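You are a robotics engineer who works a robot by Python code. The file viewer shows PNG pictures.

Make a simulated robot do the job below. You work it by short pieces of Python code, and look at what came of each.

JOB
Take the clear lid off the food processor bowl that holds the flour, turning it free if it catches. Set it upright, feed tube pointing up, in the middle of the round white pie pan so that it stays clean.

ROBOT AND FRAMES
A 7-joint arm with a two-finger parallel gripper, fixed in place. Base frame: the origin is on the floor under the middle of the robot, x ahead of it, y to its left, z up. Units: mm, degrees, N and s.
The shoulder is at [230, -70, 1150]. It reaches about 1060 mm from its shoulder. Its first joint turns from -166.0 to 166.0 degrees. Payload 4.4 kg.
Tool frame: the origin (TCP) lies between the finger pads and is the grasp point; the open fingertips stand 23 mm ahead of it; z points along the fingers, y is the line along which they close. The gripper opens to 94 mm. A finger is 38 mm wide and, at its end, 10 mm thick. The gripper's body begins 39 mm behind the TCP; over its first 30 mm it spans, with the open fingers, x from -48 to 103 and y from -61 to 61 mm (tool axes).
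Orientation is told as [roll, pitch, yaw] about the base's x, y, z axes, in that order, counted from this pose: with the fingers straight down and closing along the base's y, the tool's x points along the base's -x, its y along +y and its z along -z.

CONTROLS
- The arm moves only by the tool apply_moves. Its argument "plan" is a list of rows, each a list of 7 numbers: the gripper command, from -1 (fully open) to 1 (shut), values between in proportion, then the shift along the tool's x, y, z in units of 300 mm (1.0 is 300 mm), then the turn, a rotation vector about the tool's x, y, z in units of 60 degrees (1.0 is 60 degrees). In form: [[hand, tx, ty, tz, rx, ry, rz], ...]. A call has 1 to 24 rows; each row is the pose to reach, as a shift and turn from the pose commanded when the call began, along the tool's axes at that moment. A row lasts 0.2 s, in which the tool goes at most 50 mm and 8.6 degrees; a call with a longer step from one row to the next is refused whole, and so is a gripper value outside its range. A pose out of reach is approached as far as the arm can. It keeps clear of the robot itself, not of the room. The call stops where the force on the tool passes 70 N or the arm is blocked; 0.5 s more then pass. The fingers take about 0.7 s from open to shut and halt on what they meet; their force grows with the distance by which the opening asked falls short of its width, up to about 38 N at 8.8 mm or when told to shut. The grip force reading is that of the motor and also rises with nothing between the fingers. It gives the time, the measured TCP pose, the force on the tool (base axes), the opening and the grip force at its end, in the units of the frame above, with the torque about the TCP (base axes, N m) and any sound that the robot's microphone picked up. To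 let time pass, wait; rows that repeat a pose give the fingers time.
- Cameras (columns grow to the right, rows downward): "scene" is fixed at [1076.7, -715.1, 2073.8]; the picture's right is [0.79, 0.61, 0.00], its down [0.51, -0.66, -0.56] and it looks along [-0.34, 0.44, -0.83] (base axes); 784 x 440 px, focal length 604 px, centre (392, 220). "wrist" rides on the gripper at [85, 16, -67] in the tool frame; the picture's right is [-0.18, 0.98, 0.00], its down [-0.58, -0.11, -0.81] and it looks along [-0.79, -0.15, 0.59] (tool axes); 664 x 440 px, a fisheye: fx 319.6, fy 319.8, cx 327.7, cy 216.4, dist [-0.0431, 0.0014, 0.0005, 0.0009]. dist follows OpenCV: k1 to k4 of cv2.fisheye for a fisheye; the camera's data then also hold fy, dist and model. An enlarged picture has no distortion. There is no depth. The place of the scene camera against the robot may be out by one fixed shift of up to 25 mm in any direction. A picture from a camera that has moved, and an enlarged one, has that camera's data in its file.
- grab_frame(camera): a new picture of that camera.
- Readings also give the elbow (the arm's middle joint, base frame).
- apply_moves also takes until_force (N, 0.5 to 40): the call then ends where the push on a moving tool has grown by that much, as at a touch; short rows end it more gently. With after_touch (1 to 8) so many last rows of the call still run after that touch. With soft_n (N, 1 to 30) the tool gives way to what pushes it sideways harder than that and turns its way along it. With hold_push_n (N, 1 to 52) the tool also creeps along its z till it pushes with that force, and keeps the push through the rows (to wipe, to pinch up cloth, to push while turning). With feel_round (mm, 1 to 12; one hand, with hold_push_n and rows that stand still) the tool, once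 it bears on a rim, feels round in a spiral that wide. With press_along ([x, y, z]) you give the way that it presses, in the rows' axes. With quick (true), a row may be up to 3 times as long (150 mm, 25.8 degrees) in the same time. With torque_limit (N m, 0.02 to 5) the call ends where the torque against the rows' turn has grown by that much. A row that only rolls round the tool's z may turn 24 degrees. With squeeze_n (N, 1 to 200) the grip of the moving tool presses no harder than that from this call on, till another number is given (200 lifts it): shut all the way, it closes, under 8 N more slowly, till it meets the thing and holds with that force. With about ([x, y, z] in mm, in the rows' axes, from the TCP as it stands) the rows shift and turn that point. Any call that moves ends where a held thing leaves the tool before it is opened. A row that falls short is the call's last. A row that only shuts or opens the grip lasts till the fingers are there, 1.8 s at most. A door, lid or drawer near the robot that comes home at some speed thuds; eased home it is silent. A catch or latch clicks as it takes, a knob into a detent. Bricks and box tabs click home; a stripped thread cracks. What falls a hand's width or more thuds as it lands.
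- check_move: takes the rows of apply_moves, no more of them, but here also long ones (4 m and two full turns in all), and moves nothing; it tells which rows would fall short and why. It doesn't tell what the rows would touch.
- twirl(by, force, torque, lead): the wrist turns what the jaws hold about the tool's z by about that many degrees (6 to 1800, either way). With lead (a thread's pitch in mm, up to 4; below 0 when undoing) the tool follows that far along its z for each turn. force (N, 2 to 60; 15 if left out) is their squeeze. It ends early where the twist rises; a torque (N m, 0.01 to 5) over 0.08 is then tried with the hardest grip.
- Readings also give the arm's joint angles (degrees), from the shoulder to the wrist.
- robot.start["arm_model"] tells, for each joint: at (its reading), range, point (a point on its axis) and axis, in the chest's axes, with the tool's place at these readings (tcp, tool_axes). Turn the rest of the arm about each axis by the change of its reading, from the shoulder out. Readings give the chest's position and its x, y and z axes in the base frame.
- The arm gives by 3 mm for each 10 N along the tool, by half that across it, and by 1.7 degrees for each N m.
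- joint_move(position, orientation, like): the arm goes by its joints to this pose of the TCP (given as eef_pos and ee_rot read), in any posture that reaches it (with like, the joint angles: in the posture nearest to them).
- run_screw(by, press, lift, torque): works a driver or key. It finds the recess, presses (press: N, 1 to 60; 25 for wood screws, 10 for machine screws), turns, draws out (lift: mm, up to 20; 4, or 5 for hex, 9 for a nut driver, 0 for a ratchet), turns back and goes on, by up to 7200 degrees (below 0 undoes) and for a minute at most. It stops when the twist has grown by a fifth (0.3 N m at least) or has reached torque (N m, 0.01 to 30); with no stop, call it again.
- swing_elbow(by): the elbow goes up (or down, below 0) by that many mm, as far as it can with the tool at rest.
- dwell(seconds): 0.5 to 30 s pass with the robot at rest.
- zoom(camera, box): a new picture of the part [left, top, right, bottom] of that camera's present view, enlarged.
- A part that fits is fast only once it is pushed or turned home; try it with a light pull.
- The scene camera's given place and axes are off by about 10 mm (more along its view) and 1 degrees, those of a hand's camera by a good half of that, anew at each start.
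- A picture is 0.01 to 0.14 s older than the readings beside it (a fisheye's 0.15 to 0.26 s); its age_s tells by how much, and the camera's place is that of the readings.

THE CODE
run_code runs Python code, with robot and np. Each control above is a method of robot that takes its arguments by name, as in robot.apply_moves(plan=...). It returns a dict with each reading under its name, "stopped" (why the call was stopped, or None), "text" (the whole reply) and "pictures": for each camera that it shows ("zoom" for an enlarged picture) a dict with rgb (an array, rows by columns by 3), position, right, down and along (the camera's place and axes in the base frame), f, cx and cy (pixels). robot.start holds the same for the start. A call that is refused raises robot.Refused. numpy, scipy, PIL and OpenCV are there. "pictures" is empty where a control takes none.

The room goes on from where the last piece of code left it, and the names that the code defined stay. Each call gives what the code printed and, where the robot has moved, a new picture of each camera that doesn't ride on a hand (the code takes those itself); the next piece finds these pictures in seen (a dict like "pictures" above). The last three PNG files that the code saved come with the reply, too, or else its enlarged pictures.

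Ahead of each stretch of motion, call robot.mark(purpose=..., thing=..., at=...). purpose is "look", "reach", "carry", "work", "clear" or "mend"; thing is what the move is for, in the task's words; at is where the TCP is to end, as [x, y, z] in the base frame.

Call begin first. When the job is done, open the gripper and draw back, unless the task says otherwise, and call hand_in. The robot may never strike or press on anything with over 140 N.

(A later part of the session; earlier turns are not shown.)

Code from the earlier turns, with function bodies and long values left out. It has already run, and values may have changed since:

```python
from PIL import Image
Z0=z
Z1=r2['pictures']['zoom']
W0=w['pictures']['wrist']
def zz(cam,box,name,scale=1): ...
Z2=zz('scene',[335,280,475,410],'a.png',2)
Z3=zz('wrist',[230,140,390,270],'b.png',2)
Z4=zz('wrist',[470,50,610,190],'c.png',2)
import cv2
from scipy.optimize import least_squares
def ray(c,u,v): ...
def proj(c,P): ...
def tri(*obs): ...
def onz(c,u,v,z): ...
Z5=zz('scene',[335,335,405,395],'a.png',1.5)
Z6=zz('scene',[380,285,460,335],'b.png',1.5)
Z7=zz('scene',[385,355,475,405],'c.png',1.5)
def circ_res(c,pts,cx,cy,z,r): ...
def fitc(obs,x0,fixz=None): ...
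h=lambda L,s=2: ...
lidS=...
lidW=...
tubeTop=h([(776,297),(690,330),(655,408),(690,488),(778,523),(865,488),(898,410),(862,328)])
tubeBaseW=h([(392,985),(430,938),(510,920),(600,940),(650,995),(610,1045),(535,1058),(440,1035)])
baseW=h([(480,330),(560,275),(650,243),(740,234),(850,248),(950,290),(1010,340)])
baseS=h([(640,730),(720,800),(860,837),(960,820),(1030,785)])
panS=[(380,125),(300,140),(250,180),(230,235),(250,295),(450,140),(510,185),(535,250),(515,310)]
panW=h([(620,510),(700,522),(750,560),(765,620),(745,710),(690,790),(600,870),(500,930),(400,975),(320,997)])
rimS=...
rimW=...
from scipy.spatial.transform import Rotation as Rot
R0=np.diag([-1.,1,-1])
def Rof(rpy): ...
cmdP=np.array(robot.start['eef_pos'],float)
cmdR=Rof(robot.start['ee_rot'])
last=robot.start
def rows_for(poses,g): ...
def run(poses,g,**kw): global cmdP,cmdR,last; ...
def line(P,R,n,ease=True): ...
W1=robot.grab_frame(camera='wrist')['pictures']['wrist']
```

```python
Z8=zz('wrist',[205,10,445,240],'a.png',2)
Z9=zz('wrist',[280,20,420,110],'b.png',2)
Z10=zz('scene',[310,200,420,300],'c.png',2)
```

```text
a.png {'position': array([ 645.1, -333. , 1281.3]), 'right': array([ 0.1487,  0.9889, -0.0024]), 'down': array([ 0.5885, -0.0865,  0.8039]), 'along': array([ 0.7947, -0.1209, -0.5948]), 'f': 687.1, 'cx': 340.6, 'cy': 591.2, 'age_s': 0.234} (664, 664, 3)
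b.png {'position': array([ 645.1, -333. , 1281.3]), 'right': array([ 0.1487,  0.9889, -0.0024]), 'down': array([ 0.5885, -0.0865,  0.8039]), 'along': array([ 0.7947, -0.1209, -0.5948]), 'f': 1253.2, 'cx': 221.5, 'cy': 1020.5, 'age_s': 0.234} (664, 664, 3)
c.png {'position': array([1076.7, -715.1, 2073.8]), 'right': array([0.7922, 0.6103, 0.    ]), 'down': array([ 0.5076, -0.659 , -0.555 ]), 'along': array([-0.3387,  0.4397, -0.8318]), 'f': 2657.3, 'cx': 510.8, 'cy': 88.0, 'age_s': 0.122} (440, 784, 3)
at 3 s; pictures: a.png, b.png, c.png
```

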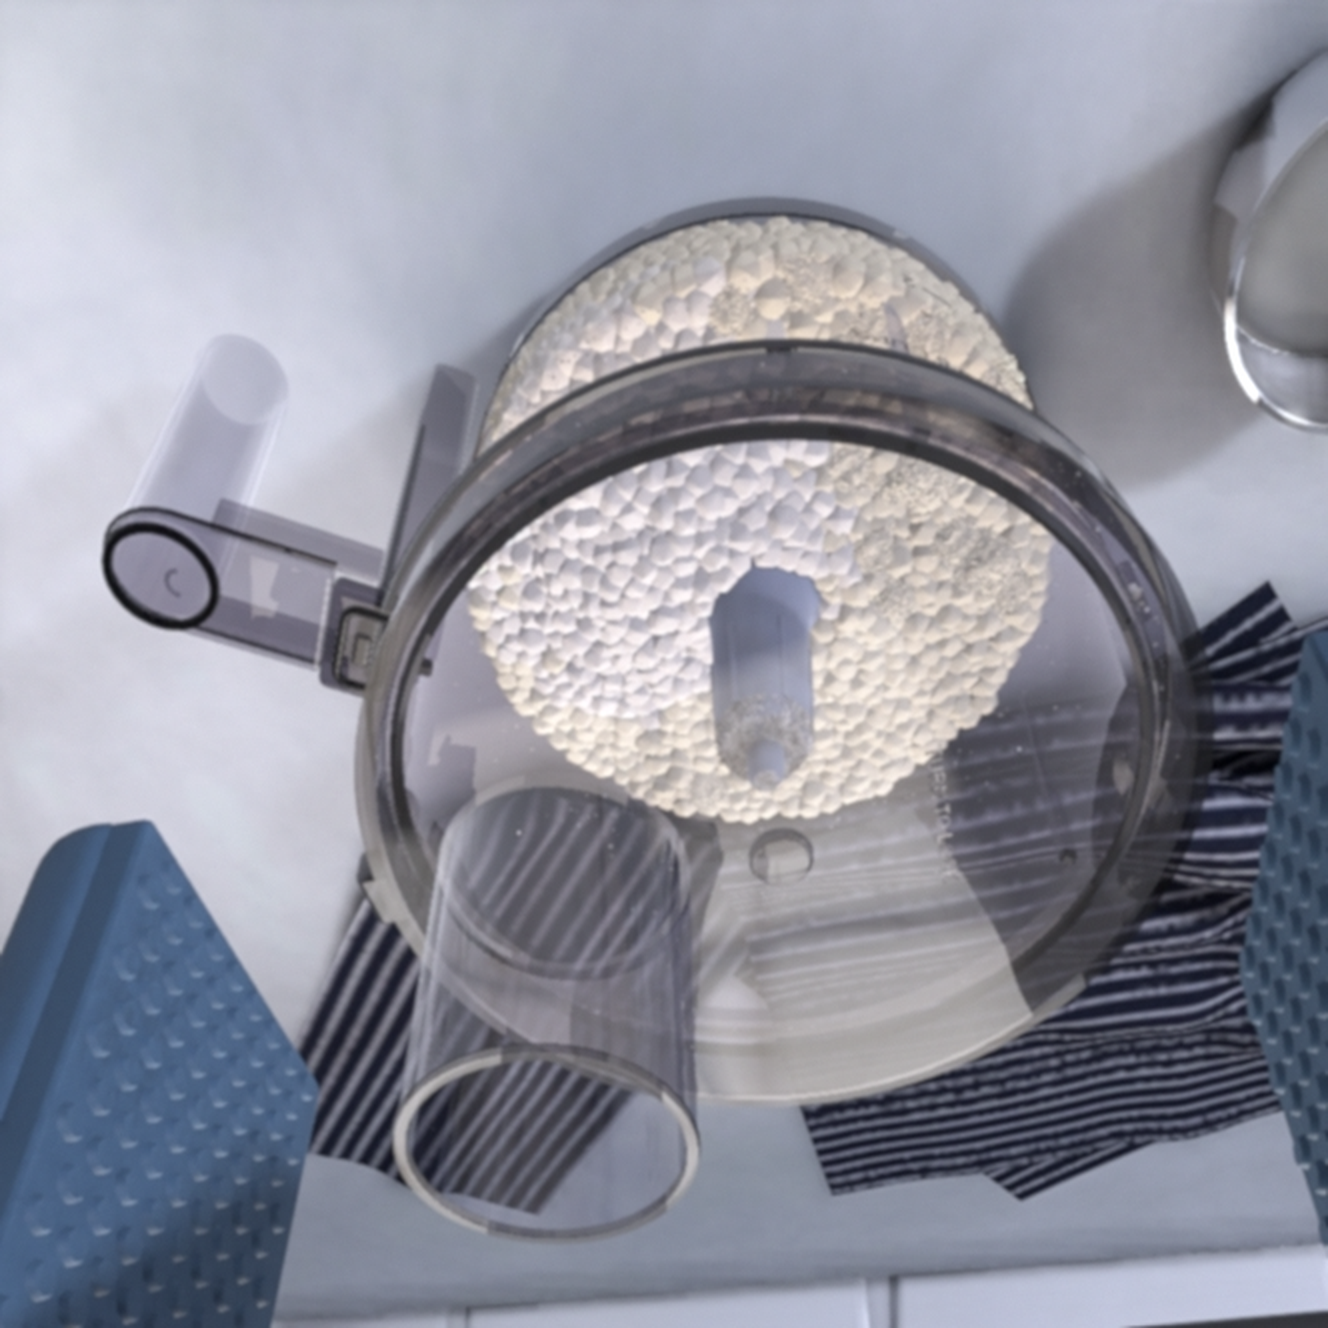

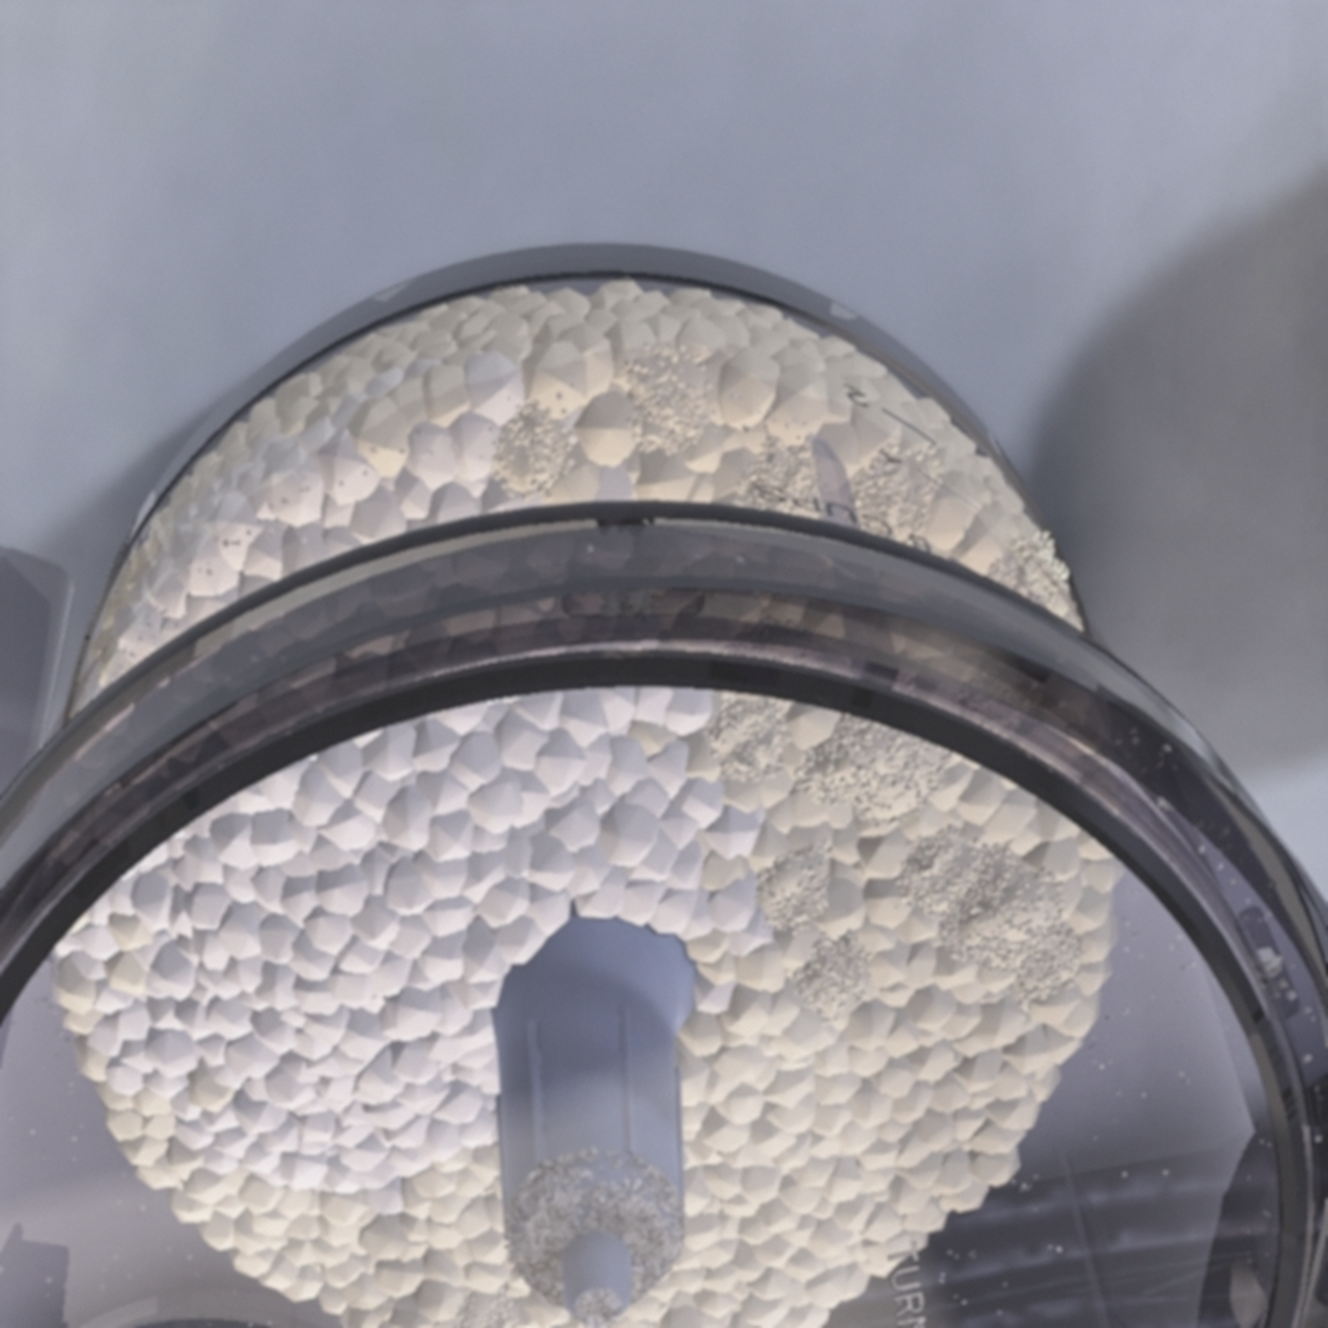

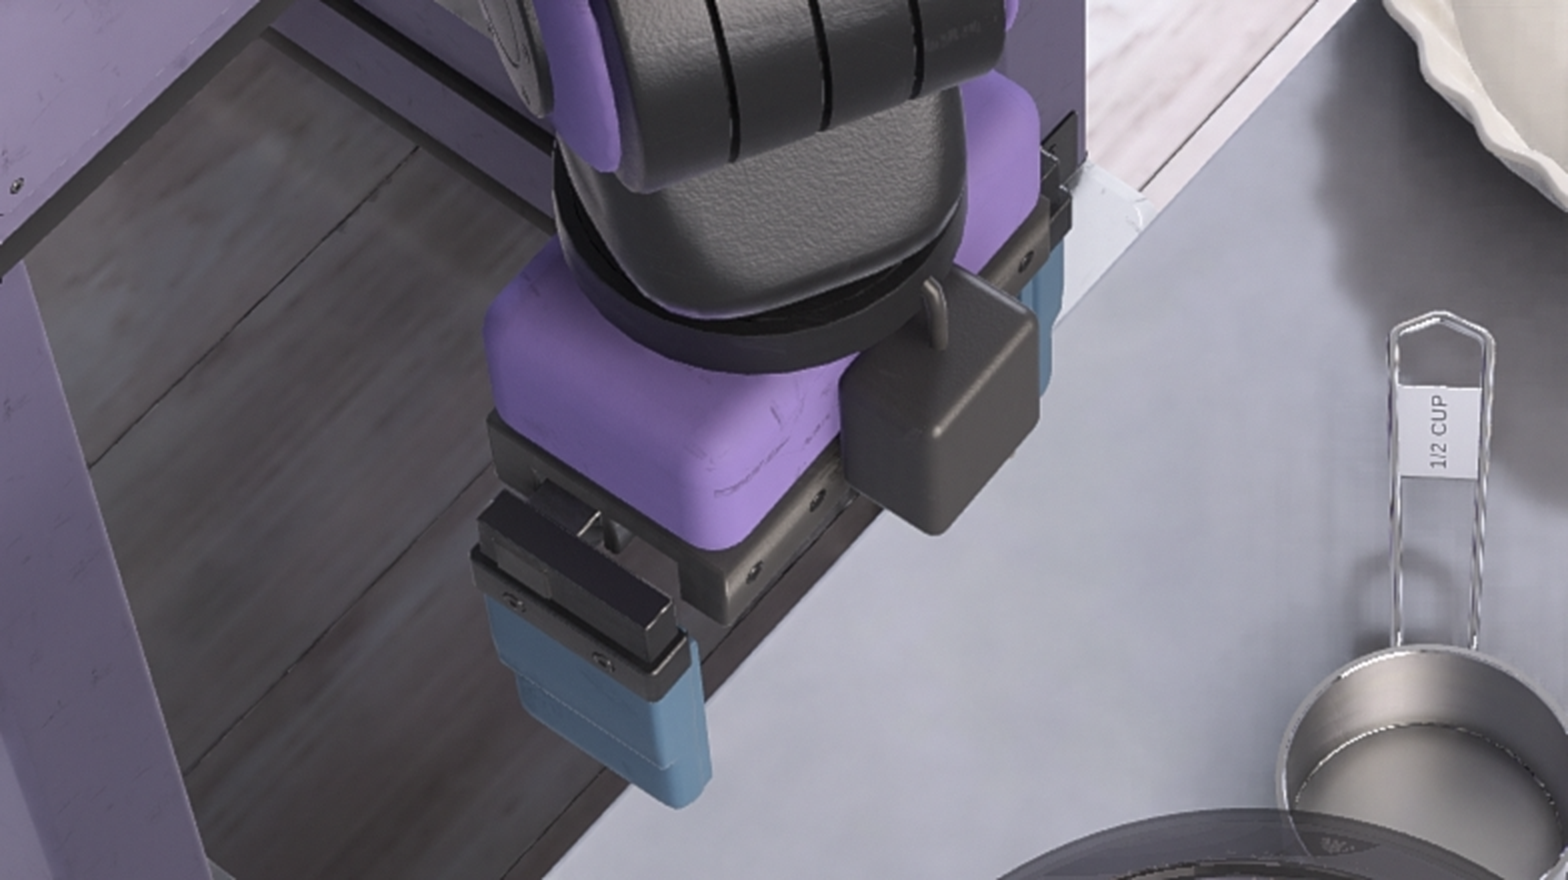

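```python
pose0=(np.array(robot.start['eef_pos'],float),Rof(robot.start['ee_rot']))
pose1=(np.array(last['eef_pos'],float),Rof(last['ee_rot']))
for c in (Z0,Z1,Z2,Z5,Z6,Z7,Z10): c['pose']=None
for c in (W0,Z3,Z4): c['pose']=pose0
for c in (W1,Z8,Z9): c['pose']=pose1
def corr(c,p):
    d={k:v for k,v in c.items()}
    A=np.stack([c['right'],c['down'],c['along']],1)
    if c['pose'] is None: t=p[0:3]; rv=p[3:6]
    else: t=c['pose'][1]@p[6:9]; rv=p[9:12]
    A=A@Rot.from_rotvec(rv,degrees=True).as_matrix()
    d['position']=np.array(c['position'])+t; d['right'],d['down'],d['along']=A.T
    return d
H=lambda c,u,v,s=2:(c,(u+.5)/s-.5,(v+.5)/s-.5)
PTS={'hub':[H(Z2,878,372),H(Z3,742,972),H(Z8,782,857)],
'il':[H(Z2,545,560),H(Z3,300,776),H(Z8,362,650)],
'handle':[H(Z2,401,627),H(Z8,161,577)],
'T':[H(Z1,466,21,1),H(Z4,1165,565)],
'rib1':[H(Z2,743,181),H(Z3,840,630)],
'rib2':[H(Z2,1131,312),H(Z8,1068,857)],
'rib3':[H(Z2,596,540),H(Z8,426,667)],
'm6':[H(Z2,798,193),H(Z3,930,538)],'m4':[H(Z2,798,233),H(Z3,922,453)],
'm2':[H(Z6,422,479,1.5),H(Z3,914,376),H(Z9,935,443)],
'spin':[H(Z3,735,868),H(Z8,767,777)],
'tow':[H(Z2,1255,291),H(Z8,1268,582)],
}
tube8=h([(393,1130),(420,1080),(480,1050),(545,1043),(620,1060),(680,1100),(702,1150),(680,1200),(620,1232),(550,1241),(480,1229),(415,1187)])
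cupS=h([(1420,647),(1330,685),(1278,780),(1510,678),(1560,740)])
cupW=h([(868,75),(885,38),(925,28),(965,45),(983,85),(965,120),(925,133),(885,115)])
CIRC={'tube':([(Z2,tubeTop),(Z8,tube8)],[852,-391,1118,30]),
 'base':([(Z2,baseS),(Z3,baseW),(Z9,h([(600,243),(450,267),(300,345),(750,264),(900,340)]))],[850,-344,900,78]),
 'panfloor':([(Z1,panS),(Z4,panW)],[730,86,903,98]),
 'panrim':([(Z1,rimS),(Z4,rimW)],[730,86,938,122]),
 'skirt':([(Z8,h([(780,339),(650,357),(550,405),(450,492),(900,352),(1000,395),(1100,470),(1160,555)])),(Z3,h([(740,571),(600,582),(480,620),(380,680),(880,583),(1000,622),(1080,678)])),(Z2,h([(880,766),(780,752),(980,750),(1060,710)]))],[849,-342,1015,93]),
}
def fastc(c,pts,cx,cy,z,r):
    out=[]
    for u,v in pts:
        P=onz(c,u,v,z); a=np.arctan2(P[1]-cy,P[0]-cx)
        Q=proj(c,[[cx+r*np.cos(a+e),cy+r*np.sin(a+e),z] for e in (-.01,.01)])
        d=Q[1]-Q[0]; d/=np.linalg.norm(d); e=np.array([u,v])-Q.mean(0)
        out.append((d[0]*e[1]-d[1]*e[0])/sig(c,u,v))
    return out
def sig(c,u,v):
    if c.get('model')=='fisheye': return 0.7
    k=1+((u-c['cx'])**2+(v-c['cy'])**2)/c['f']**2
    return c['f']*k*(0.0006 if c['pose'] is None else 0.0015)
def gripres(p,g):
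    # g: screw x, y1, y2, z ; finger screws x,y,z; tip x
    out=[]
    def add(c,T,u,v,w=1):
        cc=corr(c,p);P,R=pose1; out.extend((proj(cc,P+R@np.array(T))[0]-[u/2,v/2])/sig(c,u/2,v/2)*w)
    add(W1,[g[0],-g[2],g[3]],338,596);add(W1,[g[0],-g[1],g[3]],458,598);add(W1,[g[0],g[1],g[3]],854,571);add(W1,[g[0],g[2],g[3]],1012,549)
    add(Z10,[-g[0],-g[2],g[3]],754,571);add(Z10,[-g[0],-g[1],g[3]],818,497);add(Z10,[-g[0],g[2],g[3]],1025,259)
    add(Z10,[g[4],g[5],g[6]],513,602);add(Z10,[-g[4],g[5],g[6]],603,659)
    add(W1,[g[7],-47,23],425,278,.3);add(W1,[g[7],47,23],912,207,.3)
    return out
def BA():
    names=list(PTS);cn=list(CIRC)
    x0=np.concatenate([np.zeros(12),[30,20,42,-42,11,-61,-25,16]]+[tri(*PTS[n])[0] for n in names]+[CIRC[n][1] for n in cn]).astype(float)
    def f(x):
        p=x[:12];out=list(p/np.array([15,15,15,.8,.8,.8,4,4,4,.5,.5,.5]));out+=gripres(p,x[12:20]);k=20
        cache={}
        def cc(c):
            if id(c) not in cache: cache[id(c)]=corr(c,p)
            return cache[id(c)]
        for n in names:
            for c,u,v in PTS[n]: out.extend((proj(cc(c),x[k:k+3])[0]-[u,v])/sig(c,u,v))
            k+=3
        for n in cn:
            for c,pts in CIRC[n][0]: out.extend(np.array(fastc(cc(c),pts,*x[k:k+4]))*(0.4 if n=='panrim' else 1))
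            k+=4
        return np.array(out)
    s=least_squares(f,x0,loss='soft_l1');x=s.x
    sd=np.sqrt(np.diag(np.linalg.inv(s.jac.T@s.jac)))
    print('cam',x[:12].round(2),'grip',x[12:20].round(1),'rms',np.sqrt((s.fun**2).mean()).round(2),np.abs(s.fun).max().round(1));k=20;res={}
    for n in names: print(n,x[k:k+3].round(1));res[n]=x[k:k+3];k+=3
    for n in cn: print(n,x[k:k+4].round(1),sd[k:k+4].round(1));res[n]=x[k:k+4];k+=4
    return x[:12],res
camp,res=BA()
```

```text
cam [  4.72   9.33 -16.8    0.13  -0.96  -0.28   1.56  -3.47  -3.51   0.26
  -0.22  -0.21] grip [ 25.7  21.5  39.3 -46.2   9.9 -63.  -32.2  19.8] rms 0.61 1.8
hub [ 843.  -346.2 1047. ]
il [ 798.9 -431.8 1016.9]
handle [ 779.3 -468.7 1013.3]
T [665.8 250.9 925.6]
rib1 [ 771.8 -312.7 1016.3]
rib2 [ 879.6 -277.6 1015.6]
rib3 [ 805.5 -419.3 1016.4]
m6 [ 778.5 -295.8  989.4]
m4 [ 779.4 -296.8  965.2]
m2 [ 781.8 -298.4  939.4]
spin [ 841.5 -348.6 1020.7]
tow [ 883.4 -202.3  902.1]
tube [ 846.8 -394.6 1121.    29.9] [0.8 0.5 2.1 0.2]
base [ 842.7 -348.6  907.3   78.7] [1.3 1.1 2.9 1.2]
panfloor [719.3  71.6 912.7  96. ] [2.  3.1 4.1 0.7]
panrim [718.9  70.  947.4 120.7] [1.9 3.2 4.  0.9]
skirt [ 843.7 -348.2 1014.2   91.9] [1.  0.7 2.6 0.9]
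at 3 s; pictures: none, as the robot has not moved
```

```python
robot.mark(purpose="reach",thing="clear lid's feed tube",at=[847,-394,1098])
r=run(line((847,-394.3,1165),Rof([0,0,4]),6),-1)
pose2=(np.array(last['eef_pos'],float),Rof(last['ee_rot']))
W2=robot.grab_frame(camera='wrist')['pictures']['wrist'];W2['pose']=pose2
Image.fromarray(W2['rgb']).resize((1328,880),Image.LANCZOS).save('a.png')
Z11=zz('wrist',[230,0,450,200],'b.png',2);Z11['pose']=pose2
```

```text
t: 4.6
eef_pos: [847.9, -393.5, 1166.4]
ee_rot: [0.1, 0.3, 4.1]
contact_force: [-0.4, -0.1, 0.7]
wrist_torque: [0.0, -0.03, -0.02]
opening: 94.1
finger_force: 0.1
joint angles: [28.0, 36.4, 0.5, 81.6, -0.4, 62.3, -31.5]
elbow: [505.4, -213.2, 1498.6]
joints allow a turn about the tool's z of: [240.0, -180.0]
chest position: [231.8, -0.7, 1149.4]
chest axes: [[1.0, 0.0, -0.0015], [0.0, 1.0, 0.0008], [0.0015, -0.0008, 1.0]]
b.png {'position': array([ 762.5, -384.8, 1233.7]), 'right': array([0.1126, 0.9936, 0.0011]), 'down': array([ 0.5918, -0.068 ,  0.8033]), 'along': array([ 0.7982, -0.0898, -0.5956]), 'f': 740.2, 'cx': 289.9, 'cy': 681.6, 'age_s': 0.228} (664, 664, 3)
at 5 s; pictures: scene, a.png, b.png
```

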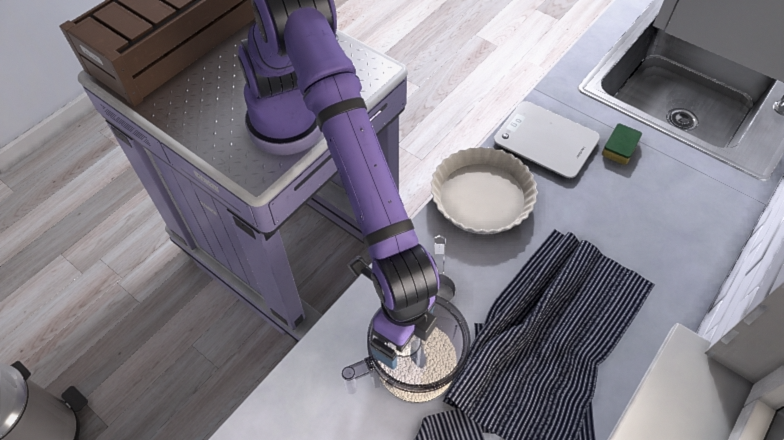

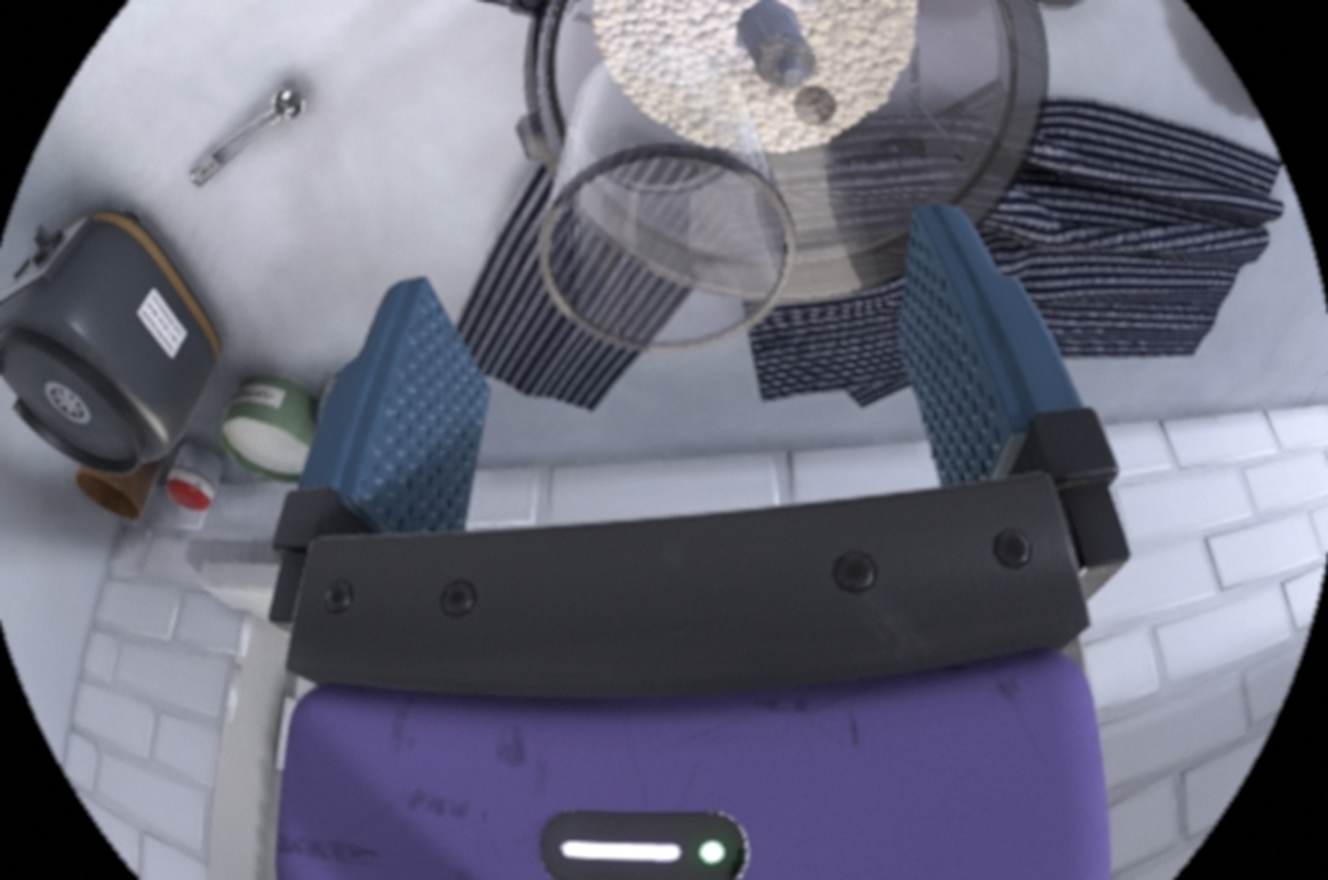

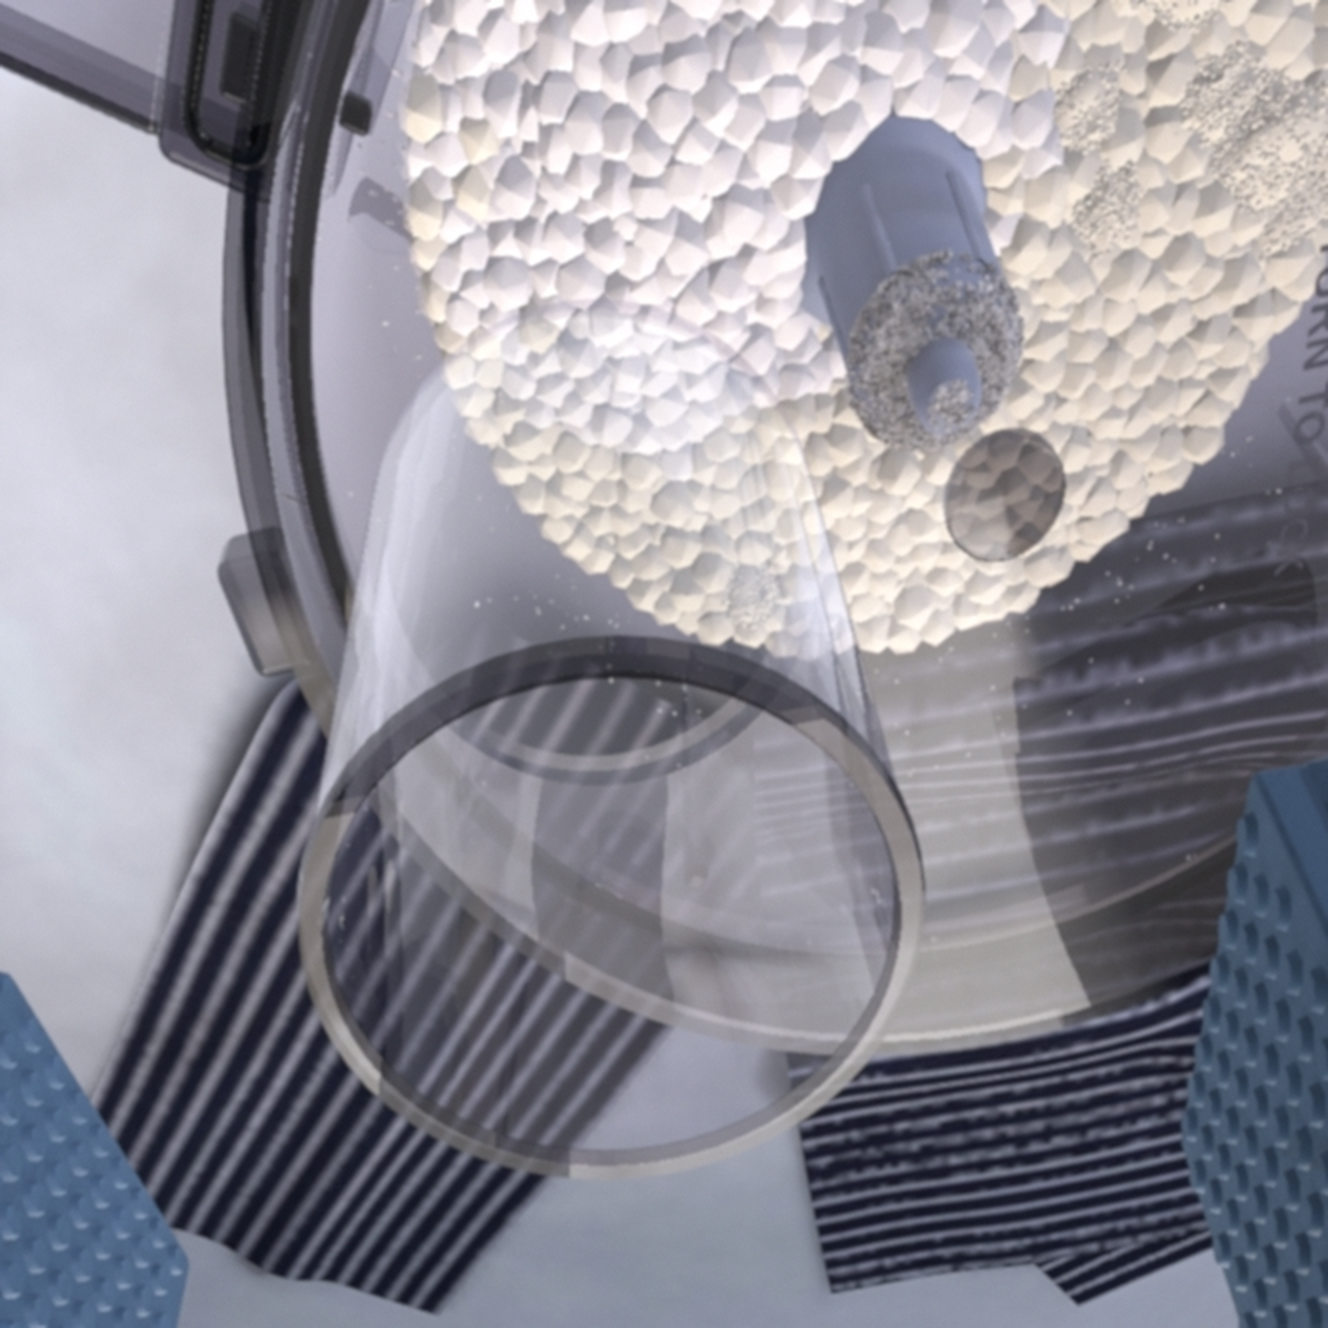

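```python
PTS['hub'].append(H(Z11,1005,495));PTS['spin'].append(H(Z11,951,402));PTS['rib3'].append(H(Z11,355,113));PTS['rib2'].append(H(W2,957,157))
PTS['tow2']=[H(Z3,168,1047),H(Z11,436,1313),H(Z8,540,1213)]
PTS['tow3']=[H(Z11,832,1293),H(Z8,833,1196)]
PTS['tow4']=[H(Z11,1078,1304),H(Z8,1022,1200)]
S0=robot.start['pictures']['scene'];S0['pose']=None
tube11=h([(299,900),(322,805),(400,715),(500,656),(620,635),(750,655),(850,725),(910,820),(924,905),(895,1015),(820,1105),(720,1160),(600,1180),(480,1157),(380,1097),(320,1010)])
CIRC['tube'][0].append((Z11,tube11))
camp,res=BA()
Z12=zz('scene',[520,210,670,310],'a.png',2);Z12['pose']=None
Z13=zz('scene',[425,140,545,240],'b.png',2);Z13['pose']=None
Z14=zz('scene',[345,290,455,390],'c.png',2);Z14['pose']=None
```

```text
cam [18.74  4.48 -7.45  0.36 -1.27  0.09  5.29 -3.35 -3.25  0.15 -0.16 -0.22] grip [ 28.4  21.8  39.9 -45.6  10.2 -62.2 -26.9  23.4] rms 6.56 98.6
hub [ 844.9 -346.5 1042.1]
il [ 799.4 -433.5 1012.1]
handle [ 779.1 -471.1 1007.6]
T [666.1 258.5 920.7]
rib1 [ 773.1 -313.1 1013. ]
rib2 [ 882.1 -276.3 1009.1]
rib3 [ 806.6 -421.3 1010.6]
m6 [ 779.8 -296.   985.9]
m4 [ 780.5 -297.1  961.6]
m2 [ 782.  -298.   933.7]
spin [ 844.2 -349.1 1015.2]
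tow [ 885.1 -200.   894.1]
tow2 [1325.7 -533.7  772.8]
tow3 [1178.3 -346.2  895.9]
tow4 [1196.5 -256.2  894.2]
tube [ 850.1 -396.3 1116.4   30.9] [0.7 0.3 1.8 0.2]
base [ 843.4 -348.9  908.1   82.4] [1.5 1.  2.4 0.9]
panfloor [719.8  76.1 908.4  97.2] [2.1 2.7 3.4 0.6]
panrim [719.7  74.6 943.1 122.4] [2.  2.9 3.5 0.8]
skirt [ 844.6 -348.9 1013.9   95.4] [1.1 0.7 2.1 0.6]
a.png {'position': array([1076.7, -715.1, 2073.8]), 'right': array([0.7922, 0.6103, 0.    ]), 'down': array([ 0.5076, -0.659 , -0.555 ]), 'along': array([-0.3387,  0.4397, -0.8318]), 'f': 2657.3, 'cx': -501.2, 'cy': 44.0, 'age_s': 0.117} (440, 784, 3)
b.png {'position': array([1076.7, -715.1, 2073.8]), 'right': array([0.7922, 0.6103, 0.    ]), 'down': array([ 0.5076, -0.659 , -0.555 ]), 'along': array([-0.3387,  0.4397, -0.8318]), 'f': 2657.3, 'cx': -17.2, 'cy': 352.0, 'age_s': 0.117} (440, 784, 3)
c.png {'position': array([1076.7, -715.1, 2073.8]), 'right': array([0.7922, 0.6103, 0.    ]), 'down': array([ 0.5076, -0.659 , -0.555 ]), 'along': array([-0.3387,  0.4397, -0.8318]), 'f': 2657.3, 'cx': 356.8, 'cy': -308.0, 'age_s': 0.117} (440, 784, 3)
at 5 s; pictures: a.png, b.png, c.png
```

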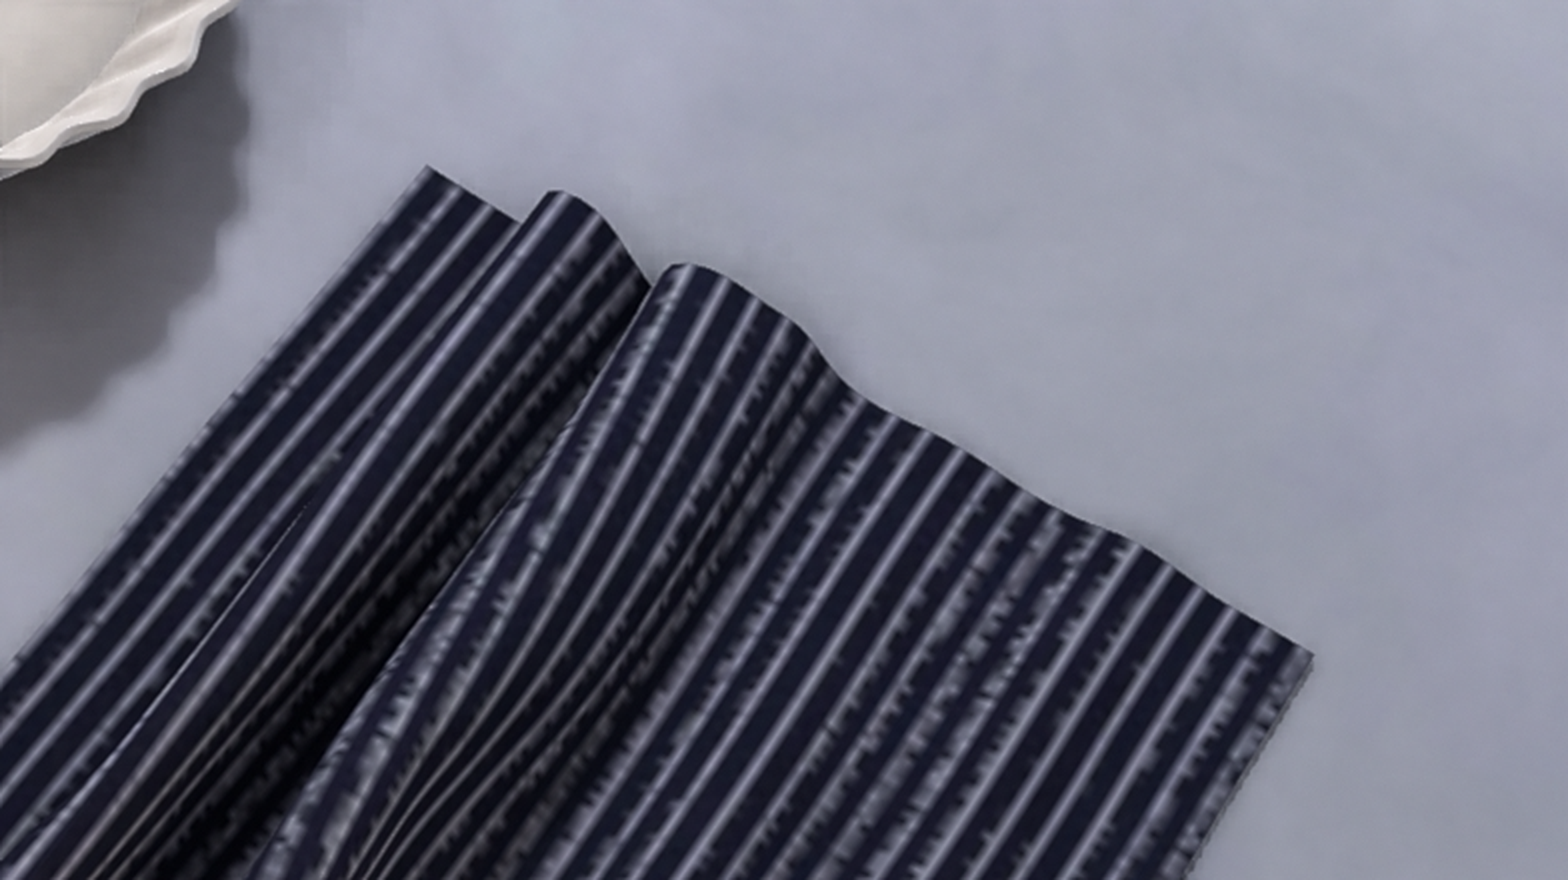

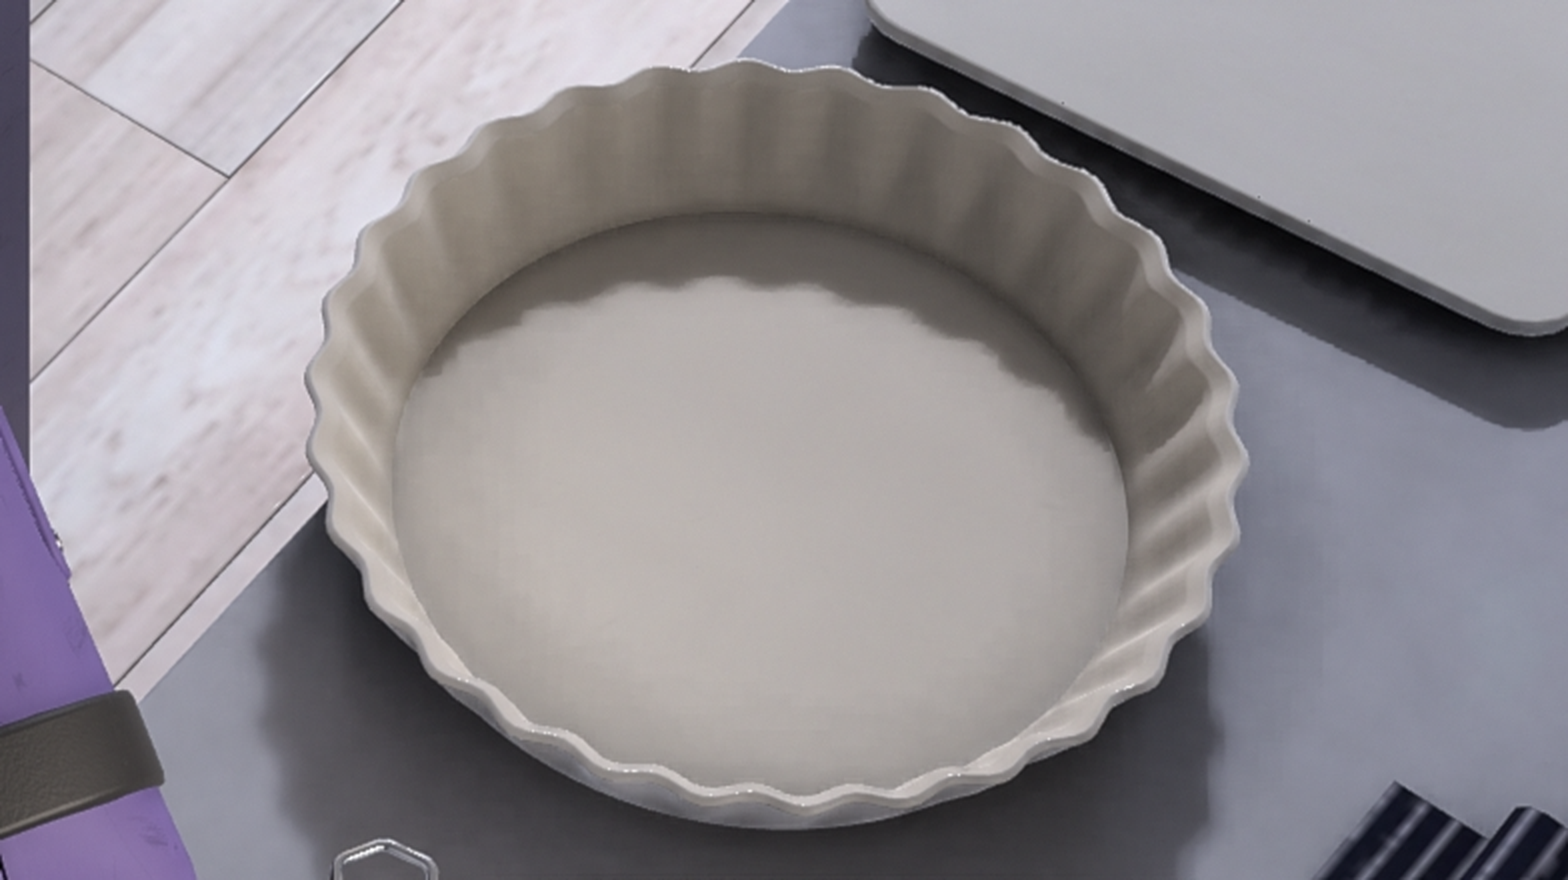

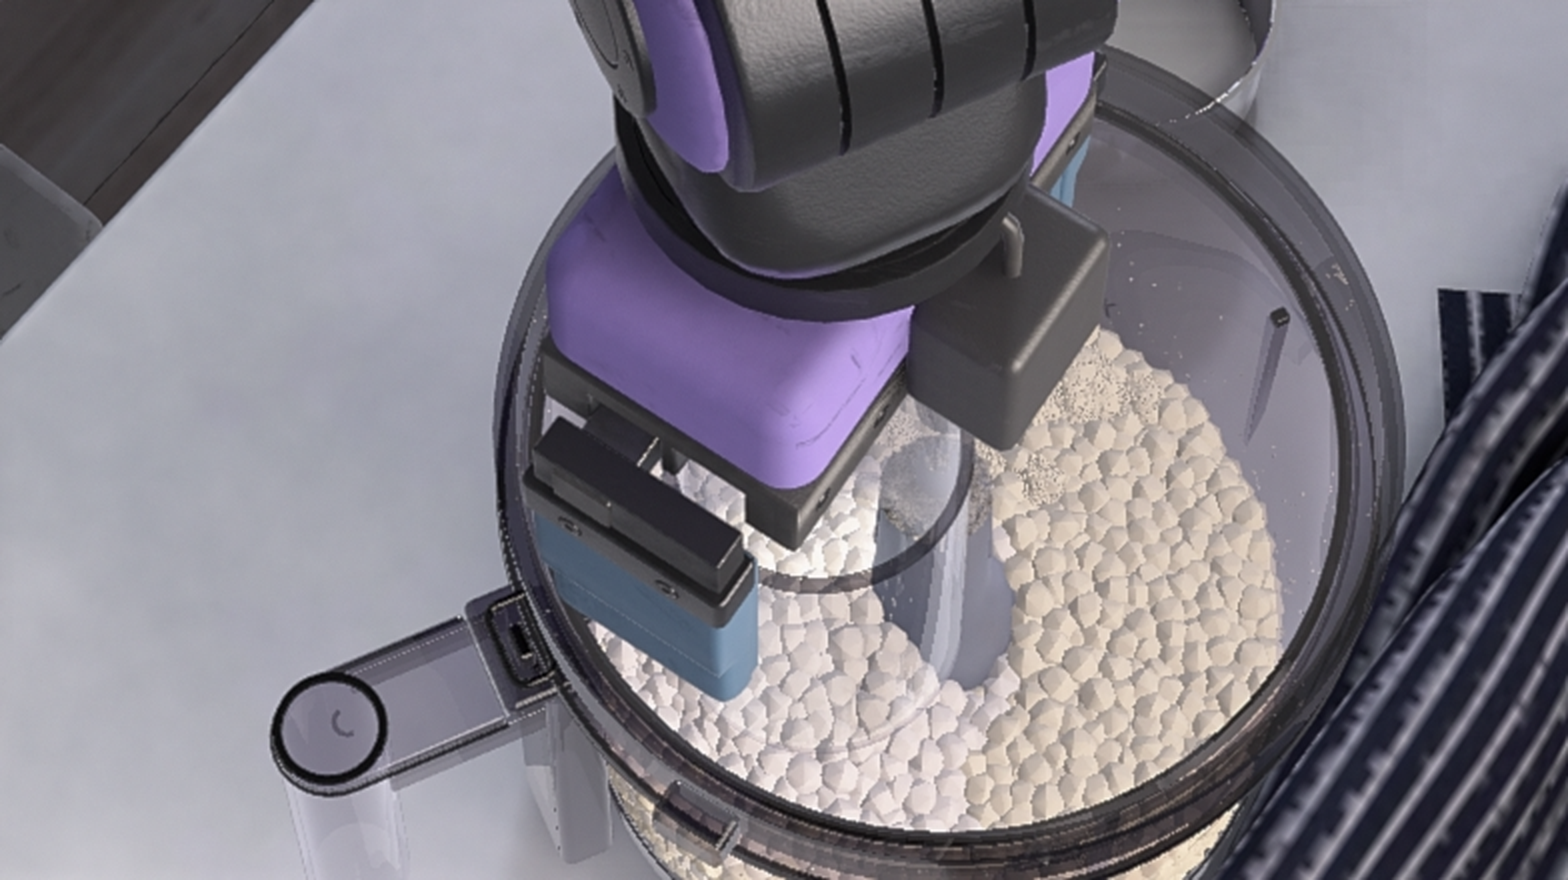

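```python
PTS['tow2']=PTS['tow2'][1:]
PTS['tow5']=[H(Z12,427,165),H(W1,1192,214),H(W2,1282,163)]
PTS['tow6']=[H(Z12,1314,655),H(W1,1121,384),H(W2,1194,353)]
panS2=h([(730,211),(620,226),(520,270),(440,340),(398,440),(398,540),(425,620),(850,225),(960,268),(1050,340),(1110,430),(1128,520),(1118,610),(1070,690)])
CIRC['panfloor']=([(Z13,panS2),(Z4,panW)],[720,76,905,97])
rimS2=h([(748,58),(655,66),(568,87),(485,124),(412,176),(358,236),(323,302),(304,378),(307,457),(329,533),(368,606),(1095,738),(1160,682),(1210,615),(1239,540),(1249,461),(1239,386),(1210,310),(1163,240),(1100,178),(1022,127),(938,90),(845,67)])
rimW2=h([(730,463),(820,464),(892,485),(938,523),(957,580),(950,645),(921,713),(350,1088)])
CIRC['panrim']=([(Z13,rimS2),(Z4,rimW2)],[720,76,943,124])
_gr=gripres
def gripres(p,g):
    out=_gr(p,g)
    def add(c,T,u,v,ps,w=1):
        cc=corr(c,p);P,R=ps; out.extend((proj(cc,P+R@np.array(T))[0]-[u/2,v/2])/sig(c,u/2,v/2)*w)
    add(Z14,[-g[0],-g[2],g[3]],822,497,pose2);add(Z14,[-g[0],-g[1],g[3]],881,414,pose2)
    add(Z14,[g[4],g[5],g[6]],570,526,pose2);add(Z14,[-g[4],g[5],g[6]],668,588,pose2)
    out.append((g[7]-17)/2)
    return out
camp,res=BA()
```

```text
cam [ 6.3   8.26 -9.05 -0.04 -0.99 -0.56  4.5  -2.85 -3.51 -0.18 -0.29 -0.18] grip [ 26.3  22.3  40.7 -45.8  10.2 -64.  -30.   21.4] rms 1.16 5.4
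hub [ 845.  -347.  1046.7]
il [ 800.3 -433.2 1015.4]
handle [ 780.4 -470.5 1010.4]
T [666.  249.6 927.5]
rib1 [ 773.7 -313.8 1016.8]
rib2 [ 881.7 -277.5 1014. ]
rib3 [ 807.7 -421.  1014.2]
m6 [ 780.5 -296.8  989.8]
m4 [ 781.5 -297.9  965.6]
m2 [ 783.4 -298.8  938.1]
spin [ 845.1 -349.6 1019.1]
tow [ 885.4 -201.6  900.4]
tow2 [1195.  -496.2  884.2]
tow3 [1176.3 -347.5  902.4]
tow4 [1196.1 -258.2  899.4]
tow5 [897.7 102.4 902.7]
tow6 [1139.3  115.8  898.2]
tube [ 849.4 -395.9 1120.    30.4] [0.7 0.3 1.7 0.2]
base [ 844.4 -349.   911.4   81.3] [1.3 1.  2.3 0.8]
panfloor [720.9  69.2 913.4  98.1] [1.9 2.  2.8 0.4]
panrim [720.5  69.5 947.7 123.1] [1.9 2.2 3.1 0.6]
skirt [ 844.5 -349.  1017.3   94.2] [1.  0.7 2.  0.5]
at 5 s; pictures: none, as the robot has not moved
```

```python
robot.mark(purpose="reach",thing="clear lid's feed tube",at=[849,-396,1096])
r=run(line((848,-396,1095),Rof([0,0,4]),5),-1)
print('--')
r=run([(cmdP,cmdR)],1,squeeze_n=30)
pose3=(np.array(last['eef_pos'],float),Rof(last['ee_rot']))
W3=robot.grab_frame(camera='wrist')['pictures']['wrist'];W3['pose']=pose3
Image.fromarray(W3['rgb']).resize((1328,880),Image.LANCZOS).save('a.png')
Z15=zz('scene',[335,280,475,410],'b.png',2);Z15['pose']=None
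```

```text
t: 5.9
eef_pos: [846.9, -394.7, 1095.4]
ee_rot: [0.1, 0.2, 4.1]
contact_force: [0.8, -0.5, 0.7]
wrist_torque: [-0.01, 0.01, -0.03]
opening: 94.1
finger_force: 0.0
joint angles: [28.1, 40.5, 0.5, 84.7, -0.4, 55.0, -31.6]
elbow: [525.1, -226.6, 1479.4]
joints allow a turn about the tool's z of: [240.0, -180.0]
chest position: [231.9, -0.7, 1149.4]
chest axes: [[1.0, 0.0, -0.0015], [0.0, 1.0, 0.0008], [0.0015, -0.0008, 1.0]]
--
t: 7.8
eef_pos: [846.5, -395.2, 1094.9]
ee_rot: [0.1, -0.2, 4.1]
contact_force: [-0.4, -0.6, -0.4]
mean force: [-0.17, 0.22, -0.04]
wrist_torque: [-0.07, 0.03, 0.01]
opening: 59.0
finger_force: 29.9
joint angles: [28.2, 40.4, 0.6, 84.9, -0.3, 54.6, -31.8]
elbow: [525.5, -226.8, 1478.4]
joints allow a turn about the tool's z of: [240.0, -180.0]
chest position: [231.9, -0.7, 1149.3]
chest axes: [[1.0, 0.0, -0.0015], [0.0, 1.0, 0.0008], [0.0015, -0.0008, 1.0]]
b.png {'position': array([1076.7, -715.1, 2073.8]), 'right': array([0.7922, 0.6103, 0.    ]), 'down': array([ 0.5076, -0.659 , -0.555 ]), 'along': array([-0.3387,  0.4397, -0.8318]), 'f': 2044.1, 'cx': 348.0, 'cy': -203.1, 'age_s': 0.136} (440, 784, 3)
at 8 s; pictures: scene, a.png, b.png
```

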